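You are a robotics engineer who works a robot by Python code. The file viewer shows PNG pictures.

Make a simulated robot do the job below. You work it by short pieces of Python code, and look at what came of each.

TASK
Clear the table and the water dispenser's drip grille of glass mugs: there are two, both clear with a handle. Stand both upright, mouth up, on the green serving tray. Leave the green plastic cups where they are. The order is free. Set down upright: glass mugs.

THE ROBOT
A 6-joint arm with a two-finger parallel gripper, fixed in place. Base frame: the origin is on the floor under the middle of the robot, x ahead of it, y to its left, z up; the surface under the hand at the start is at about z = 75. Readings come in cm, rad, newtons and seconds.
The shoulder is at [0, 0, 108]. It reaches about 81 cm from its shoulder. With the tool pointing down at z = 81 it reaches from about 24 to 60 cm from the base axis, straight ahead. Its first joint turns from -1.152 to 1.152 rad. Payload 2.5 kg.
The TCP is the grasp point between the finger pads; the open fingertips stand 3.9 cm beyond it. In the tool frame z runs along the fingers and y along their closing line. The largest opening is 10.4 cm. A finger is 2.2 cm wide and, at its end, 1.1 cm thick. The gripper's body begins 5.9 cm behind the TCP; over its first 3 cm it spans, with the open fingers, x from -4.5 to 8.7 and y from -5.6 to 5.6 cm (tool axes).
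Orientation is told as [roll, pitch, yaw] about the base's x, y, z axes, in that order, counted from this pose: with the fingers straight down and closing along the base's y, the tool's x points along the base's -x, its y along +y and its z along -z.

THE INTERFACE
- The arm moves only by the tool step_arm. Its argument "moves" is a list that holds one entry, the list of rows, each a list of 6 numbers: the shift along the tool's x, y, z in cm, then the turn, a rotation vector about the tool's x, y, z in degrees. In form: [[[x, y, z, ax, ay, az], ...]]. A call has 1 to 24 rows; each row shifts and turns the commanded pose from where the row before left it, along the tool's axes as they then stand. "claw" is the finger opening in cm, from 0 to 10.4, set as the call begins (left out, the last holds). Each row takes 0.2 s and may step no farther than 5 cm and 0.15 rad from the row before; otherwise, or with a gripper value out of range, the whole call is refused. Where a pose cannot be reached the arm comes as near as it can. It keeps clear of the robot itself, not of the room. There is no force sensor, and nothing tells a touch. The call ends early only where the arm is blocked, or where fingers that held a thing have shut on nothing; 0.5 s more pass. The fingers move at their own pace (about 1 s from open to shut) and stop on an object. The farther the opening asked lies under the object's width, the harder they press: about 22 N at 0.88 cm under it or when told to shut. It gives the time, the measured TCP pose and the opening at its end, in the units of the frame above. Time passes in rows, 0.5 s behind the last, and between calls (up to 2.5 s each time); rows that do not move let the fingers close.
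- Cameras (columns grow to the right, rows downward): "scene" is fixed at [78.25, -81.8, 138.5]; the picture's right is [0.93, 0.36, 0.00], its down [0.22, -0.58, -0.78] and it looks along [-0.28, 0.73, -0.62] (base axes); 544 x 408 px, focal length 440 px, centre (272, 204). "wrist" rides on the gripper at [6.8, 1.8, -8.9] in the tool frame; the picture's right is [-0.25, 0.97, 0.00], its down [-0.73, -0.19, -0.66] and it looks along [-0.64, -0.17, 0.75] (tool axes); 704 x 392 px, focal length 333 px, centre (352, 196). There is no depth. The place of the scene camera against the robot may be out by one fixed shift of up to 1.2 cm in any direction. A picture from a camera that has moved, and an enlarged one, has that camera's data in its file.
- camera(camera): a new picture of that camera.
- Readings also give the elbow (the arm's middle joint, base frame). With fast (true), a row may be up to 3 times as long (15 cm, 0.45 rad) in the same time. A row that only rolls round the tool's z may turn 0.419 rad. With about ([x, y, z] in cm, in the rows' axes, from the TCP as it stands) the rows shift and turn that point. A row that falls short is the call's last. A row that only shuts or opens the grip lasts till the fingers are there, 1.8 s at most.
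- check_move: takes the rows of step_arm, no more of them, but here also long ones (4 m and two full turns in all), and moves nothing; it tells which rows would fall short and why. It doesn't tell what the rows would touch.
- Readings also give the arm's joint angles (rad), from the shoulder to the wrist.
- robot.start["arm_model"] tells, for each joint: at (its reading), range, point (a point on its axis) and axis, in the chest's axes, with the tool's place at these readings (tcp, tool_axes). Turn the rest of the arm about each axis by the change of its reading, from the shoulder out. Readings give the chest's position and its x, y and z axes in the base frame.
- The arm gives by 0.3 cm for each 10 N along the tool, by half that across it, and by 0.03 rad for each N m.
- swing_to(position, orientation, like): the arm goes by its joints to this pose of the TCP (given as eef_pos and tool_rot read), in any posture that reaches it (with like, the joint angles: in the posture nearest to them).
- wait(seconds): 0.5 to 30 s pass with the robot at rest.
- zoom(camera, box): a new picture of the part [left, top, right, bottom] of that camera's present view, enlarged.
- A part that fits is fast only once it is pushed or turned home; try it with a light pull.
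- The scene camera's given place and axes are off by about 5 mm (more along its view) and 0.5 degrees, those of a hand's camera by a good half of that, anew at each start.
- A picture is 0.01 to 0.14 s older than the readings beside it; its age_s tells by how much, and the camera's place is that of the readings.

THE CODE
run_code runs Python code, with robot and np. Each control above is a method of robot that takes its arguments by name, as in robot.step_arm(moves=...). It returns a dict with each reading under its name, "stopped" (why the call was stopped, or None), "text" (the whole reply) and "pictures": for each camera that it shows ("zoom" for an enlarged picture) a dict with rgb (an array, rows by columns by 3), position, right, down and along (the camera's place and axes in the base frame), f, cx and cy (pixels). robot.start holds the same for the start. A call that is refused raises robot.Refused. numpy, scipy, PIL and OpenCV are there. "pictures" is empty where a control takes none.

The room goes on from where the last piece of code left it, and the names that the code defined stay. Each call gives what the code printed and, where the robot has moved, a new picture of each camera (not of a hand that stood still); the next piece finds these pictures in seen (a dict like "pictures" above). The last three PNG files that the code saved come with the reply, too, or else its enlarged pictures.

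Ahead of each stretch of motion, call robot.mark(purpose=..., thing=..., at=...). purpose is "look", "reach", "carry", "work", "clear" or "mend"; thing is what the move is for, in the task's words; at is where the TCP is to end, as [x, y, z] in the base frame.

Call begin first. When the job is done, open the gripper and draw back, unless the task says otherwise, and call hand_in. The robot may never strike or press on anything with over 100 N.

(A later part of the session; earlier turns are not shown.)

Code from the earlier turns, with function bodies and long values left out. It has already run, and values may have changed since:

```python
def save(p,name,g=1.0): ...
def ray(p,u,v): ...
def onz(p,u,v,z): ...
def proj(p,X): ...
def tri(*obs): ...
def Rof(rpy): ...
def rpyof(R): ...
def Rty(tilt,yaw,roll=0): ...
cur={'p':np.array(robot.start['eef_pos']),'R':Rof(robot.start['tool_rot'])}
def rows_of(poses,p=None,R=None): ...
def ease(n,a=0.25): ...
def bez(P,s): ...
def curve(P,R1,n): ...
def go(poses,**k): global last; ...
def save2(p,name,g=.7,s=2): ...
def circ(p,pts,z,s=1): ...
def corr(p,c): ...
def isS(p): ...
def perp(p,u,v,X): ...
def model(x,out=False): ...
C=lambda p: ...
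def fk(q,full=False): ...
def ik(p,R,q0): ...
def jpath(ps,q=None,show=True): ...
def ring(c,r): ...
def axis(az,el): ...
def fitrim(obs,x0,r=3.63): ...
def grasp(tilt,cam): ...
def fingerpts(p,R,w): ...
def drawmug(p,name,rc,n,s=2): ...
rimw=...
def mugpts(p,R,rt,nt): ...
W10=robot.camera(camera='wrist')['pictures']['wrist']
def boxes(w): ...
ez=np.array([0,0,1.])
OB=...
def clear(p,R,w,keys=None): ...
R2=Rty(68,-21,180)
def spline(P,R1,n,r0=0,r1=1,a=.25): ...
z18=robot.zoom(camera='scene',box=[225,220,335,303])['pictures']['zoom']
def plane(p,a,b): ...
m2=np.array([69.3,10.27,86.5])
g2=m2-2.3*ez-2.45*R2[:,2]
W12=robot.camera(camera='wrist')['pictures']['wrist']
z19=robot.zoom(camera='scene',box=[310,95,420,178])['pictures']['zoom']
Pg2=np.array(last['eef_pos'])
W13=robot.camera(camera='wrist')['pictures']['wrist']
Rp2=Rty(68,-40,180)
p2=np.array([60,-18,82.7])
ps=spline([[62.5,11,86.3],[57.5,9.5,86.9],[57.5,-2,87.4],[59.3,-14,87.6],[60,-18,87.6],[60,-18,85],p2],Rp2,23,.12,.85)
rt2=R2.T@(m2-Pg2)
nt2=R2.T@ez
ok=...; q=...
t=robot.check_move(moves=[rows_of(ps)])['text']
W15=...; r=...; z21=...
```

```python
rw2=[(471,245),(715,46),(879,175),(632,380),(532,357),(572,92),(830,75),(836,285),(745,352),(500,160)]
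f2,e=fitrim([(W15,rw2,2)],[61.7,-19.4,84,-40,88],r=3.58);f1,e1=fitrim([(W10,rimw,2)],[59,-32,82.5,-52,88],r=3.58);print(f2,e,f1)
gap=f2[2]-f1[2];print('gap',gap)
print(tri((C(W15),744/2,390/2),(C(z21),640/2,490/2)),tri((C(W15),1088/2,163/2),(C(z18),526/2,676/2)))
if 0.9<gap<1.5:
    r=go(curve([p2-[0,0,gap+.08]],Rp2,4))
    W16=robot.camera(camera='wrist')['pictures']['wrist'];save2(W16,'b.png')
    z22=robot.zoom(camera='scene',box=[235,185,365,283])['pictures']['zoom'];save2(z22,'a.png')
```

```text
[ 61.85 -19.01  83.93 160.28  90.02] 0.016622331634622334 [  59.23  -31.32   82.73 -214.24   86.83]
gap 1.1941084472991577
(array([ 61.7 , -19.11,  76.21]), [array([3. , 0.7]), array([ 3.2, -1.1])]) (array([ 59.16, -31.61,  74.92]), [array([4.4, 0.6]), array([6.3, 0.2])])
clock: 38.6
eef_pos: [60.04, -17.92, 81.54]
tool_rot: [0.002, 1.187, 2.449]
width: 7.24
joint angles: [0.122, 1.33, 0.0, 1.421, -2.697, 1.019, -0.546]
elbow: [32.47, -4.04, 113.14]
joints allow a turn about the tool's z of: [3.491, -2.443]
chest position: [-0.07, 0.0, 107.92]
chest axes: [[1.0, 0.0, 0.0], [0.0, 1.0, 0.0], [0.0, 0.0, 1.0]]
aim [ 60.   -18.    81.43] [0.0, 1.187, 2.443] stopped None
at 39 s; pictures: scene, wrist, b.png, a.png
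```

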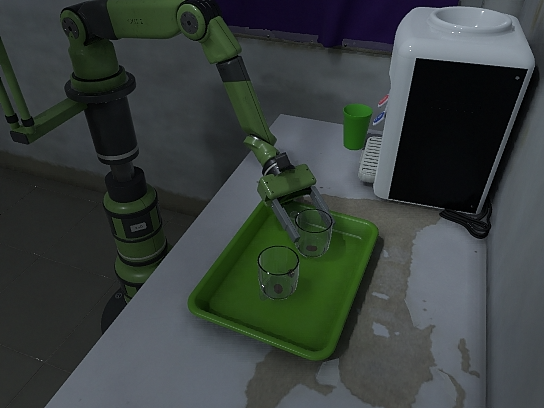

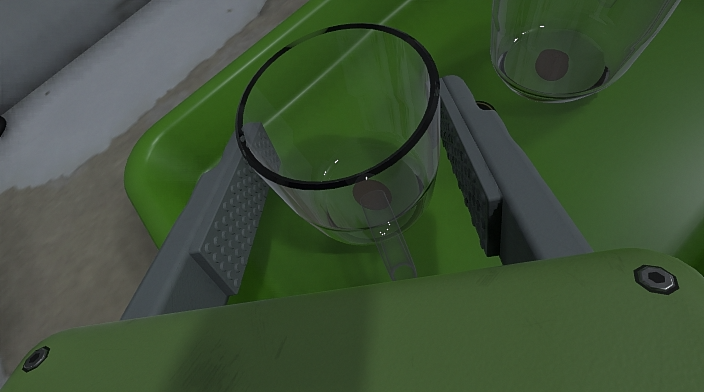

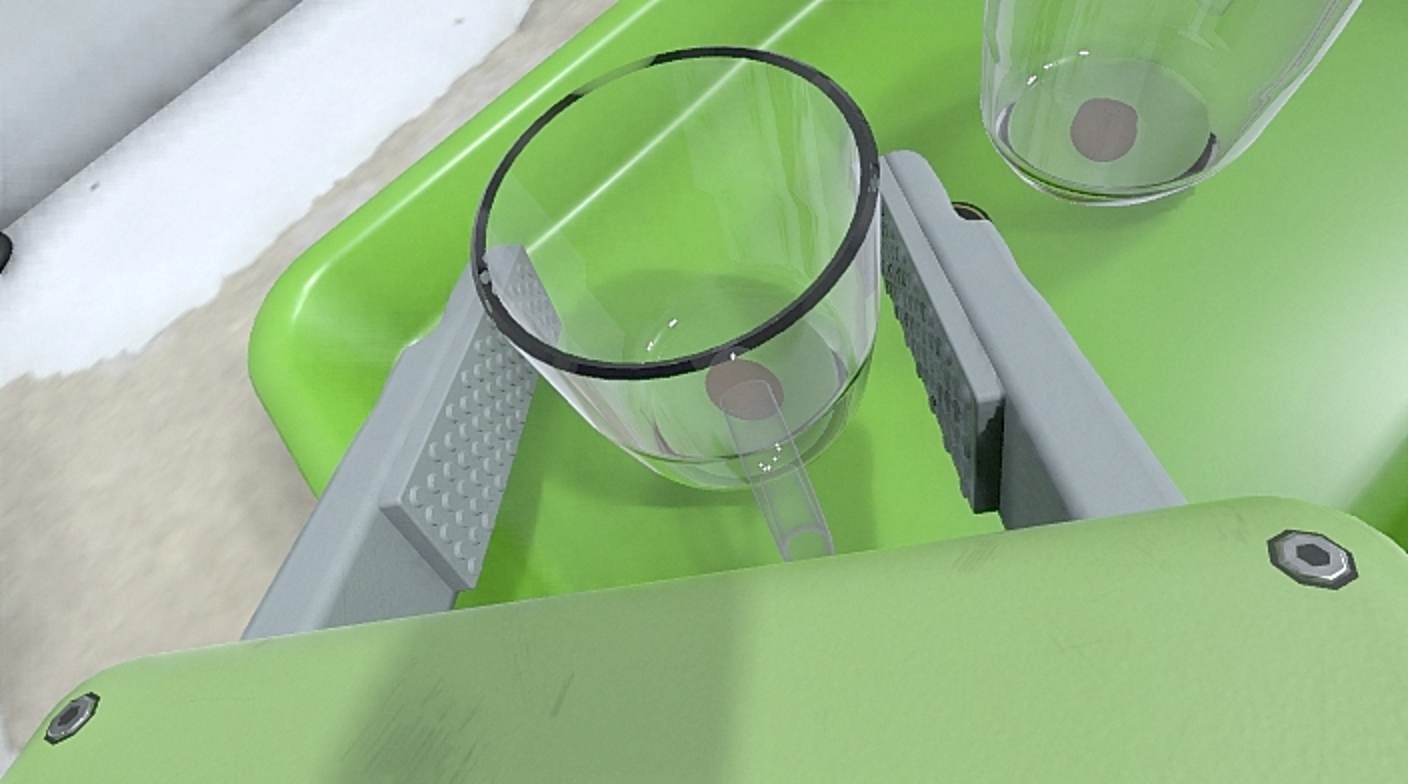

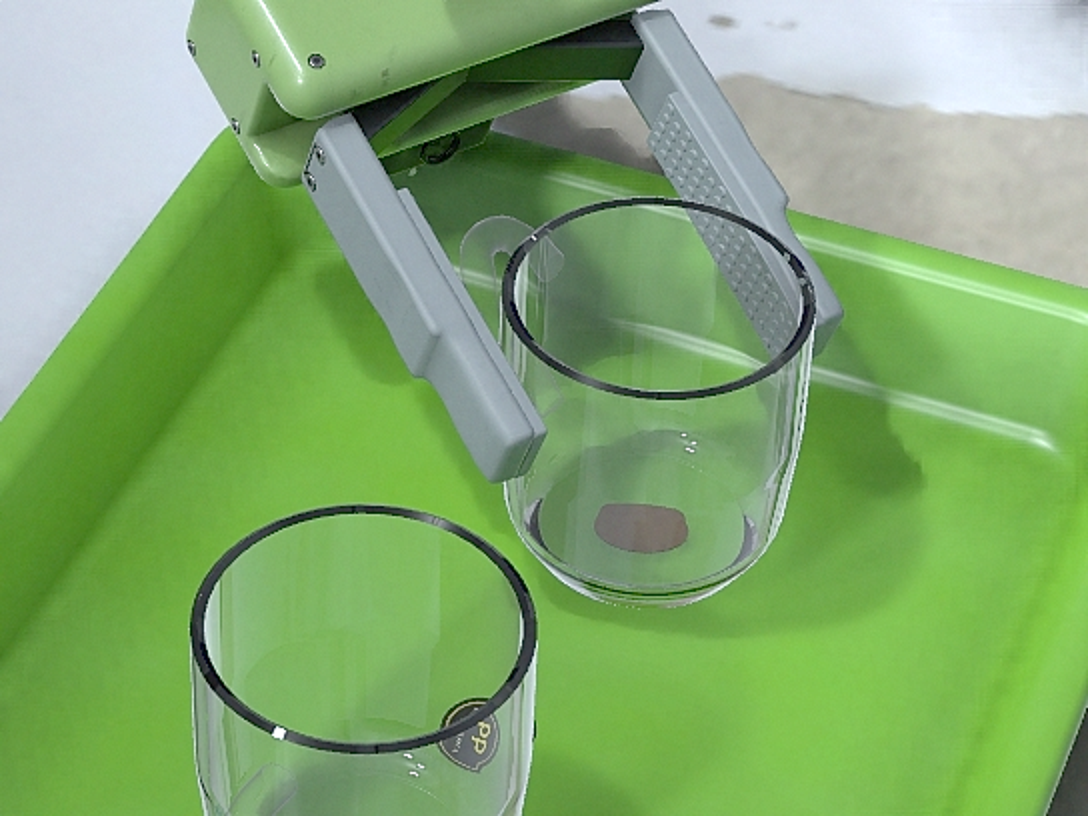

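```python
p=cur['p'].copy();end=p-11*Rp2[:,2]+[0,0,8]
ps=[(p,Rp2)]+curve([p-7*Rp2[:,2],end],Rp2,8)
print(robot.check_move(moves=[rows_of(ps)])['text'],jpath(ps,show=False))
robot.mark(purpose='clear',thing='glass mug on the tray',at=end.tolist())
r=go(ps,claw=10.4)
z23=robot.zoom(camera='scene',box=[180,180,400,365])['pictures']['zoom'];save2(z23,'a.png')
z24=robot.zoom(camera='scene',box=[315,90,455,195])['pictures']['zoom'];save(z24,'b.png',.7)
```

```text
every row is in reach [-0.03  0.89  0.    1.97 -2.63  1.16 -0.54]
clock: 41.2
eef_pos: [52.05, -11.44, 93.79]
tool_rot: [0.002, 1.185, 2.451]
width: 10.36
joint angles: [-0.024, 0.883, 0.0, 1.981, -2.637, 1.155, -0.534]
elbow: [27.35, 0.55, 126.81]
joints allow a turn about the tool's z of: [3.491, -2.443]
chest position: [-0.07, 0.0, 107.92]
chest axes: [[1.0, 0.0, 0.0], [0.0, 1.0, 0.0], [0.0, 0.0, 1.0]]
aim [ 52.19 -11.44  93.55] [0.0, 1.187, 2.443] stopped None
at 41 s; pictures: scene, wrist, a.png, b.png
```

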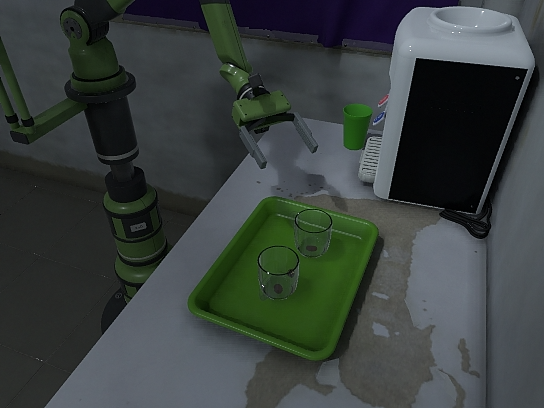

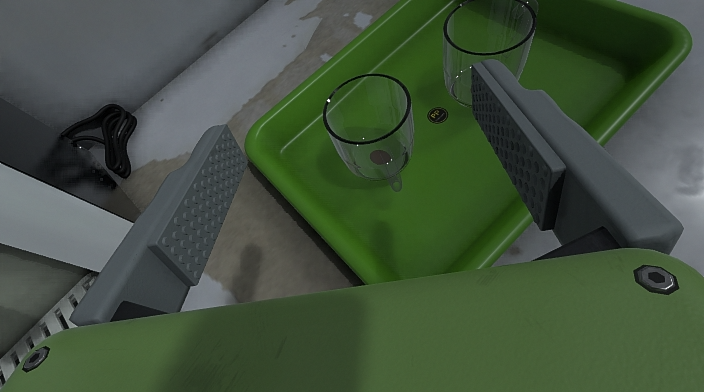

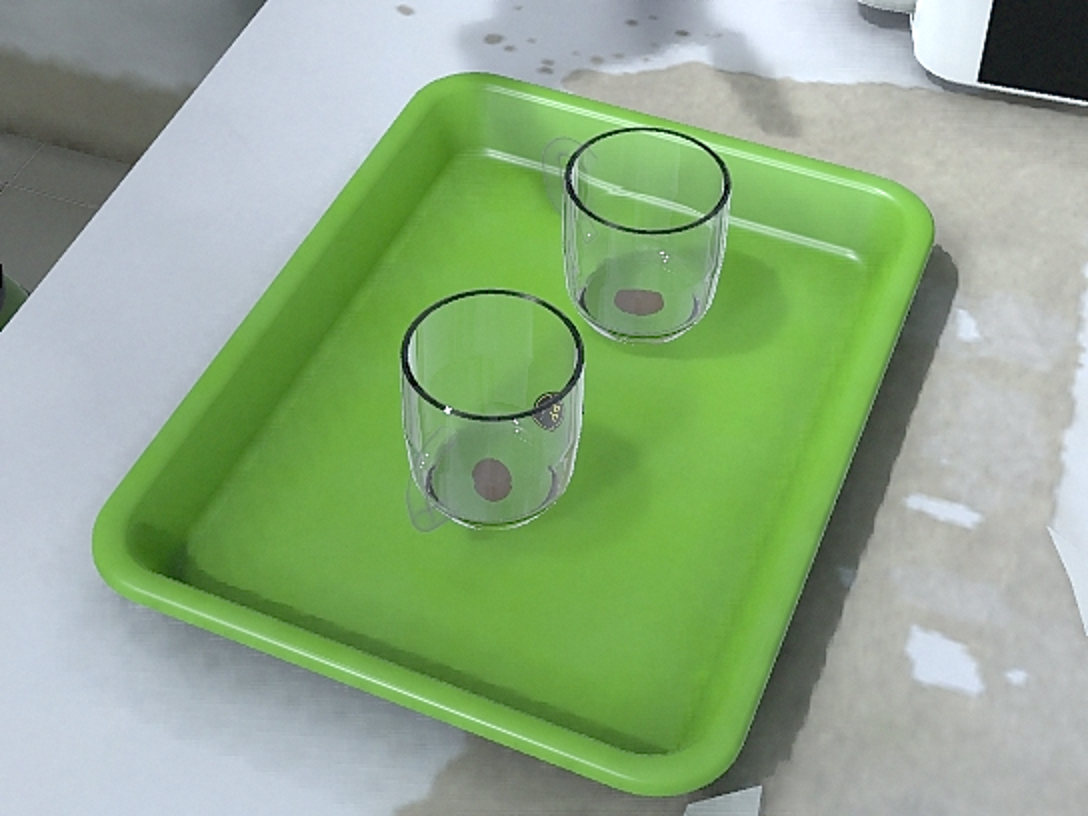

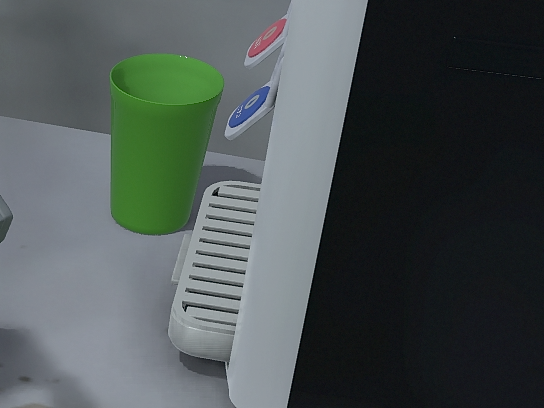

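Request:
hand_in()

```text
Handed in.
```

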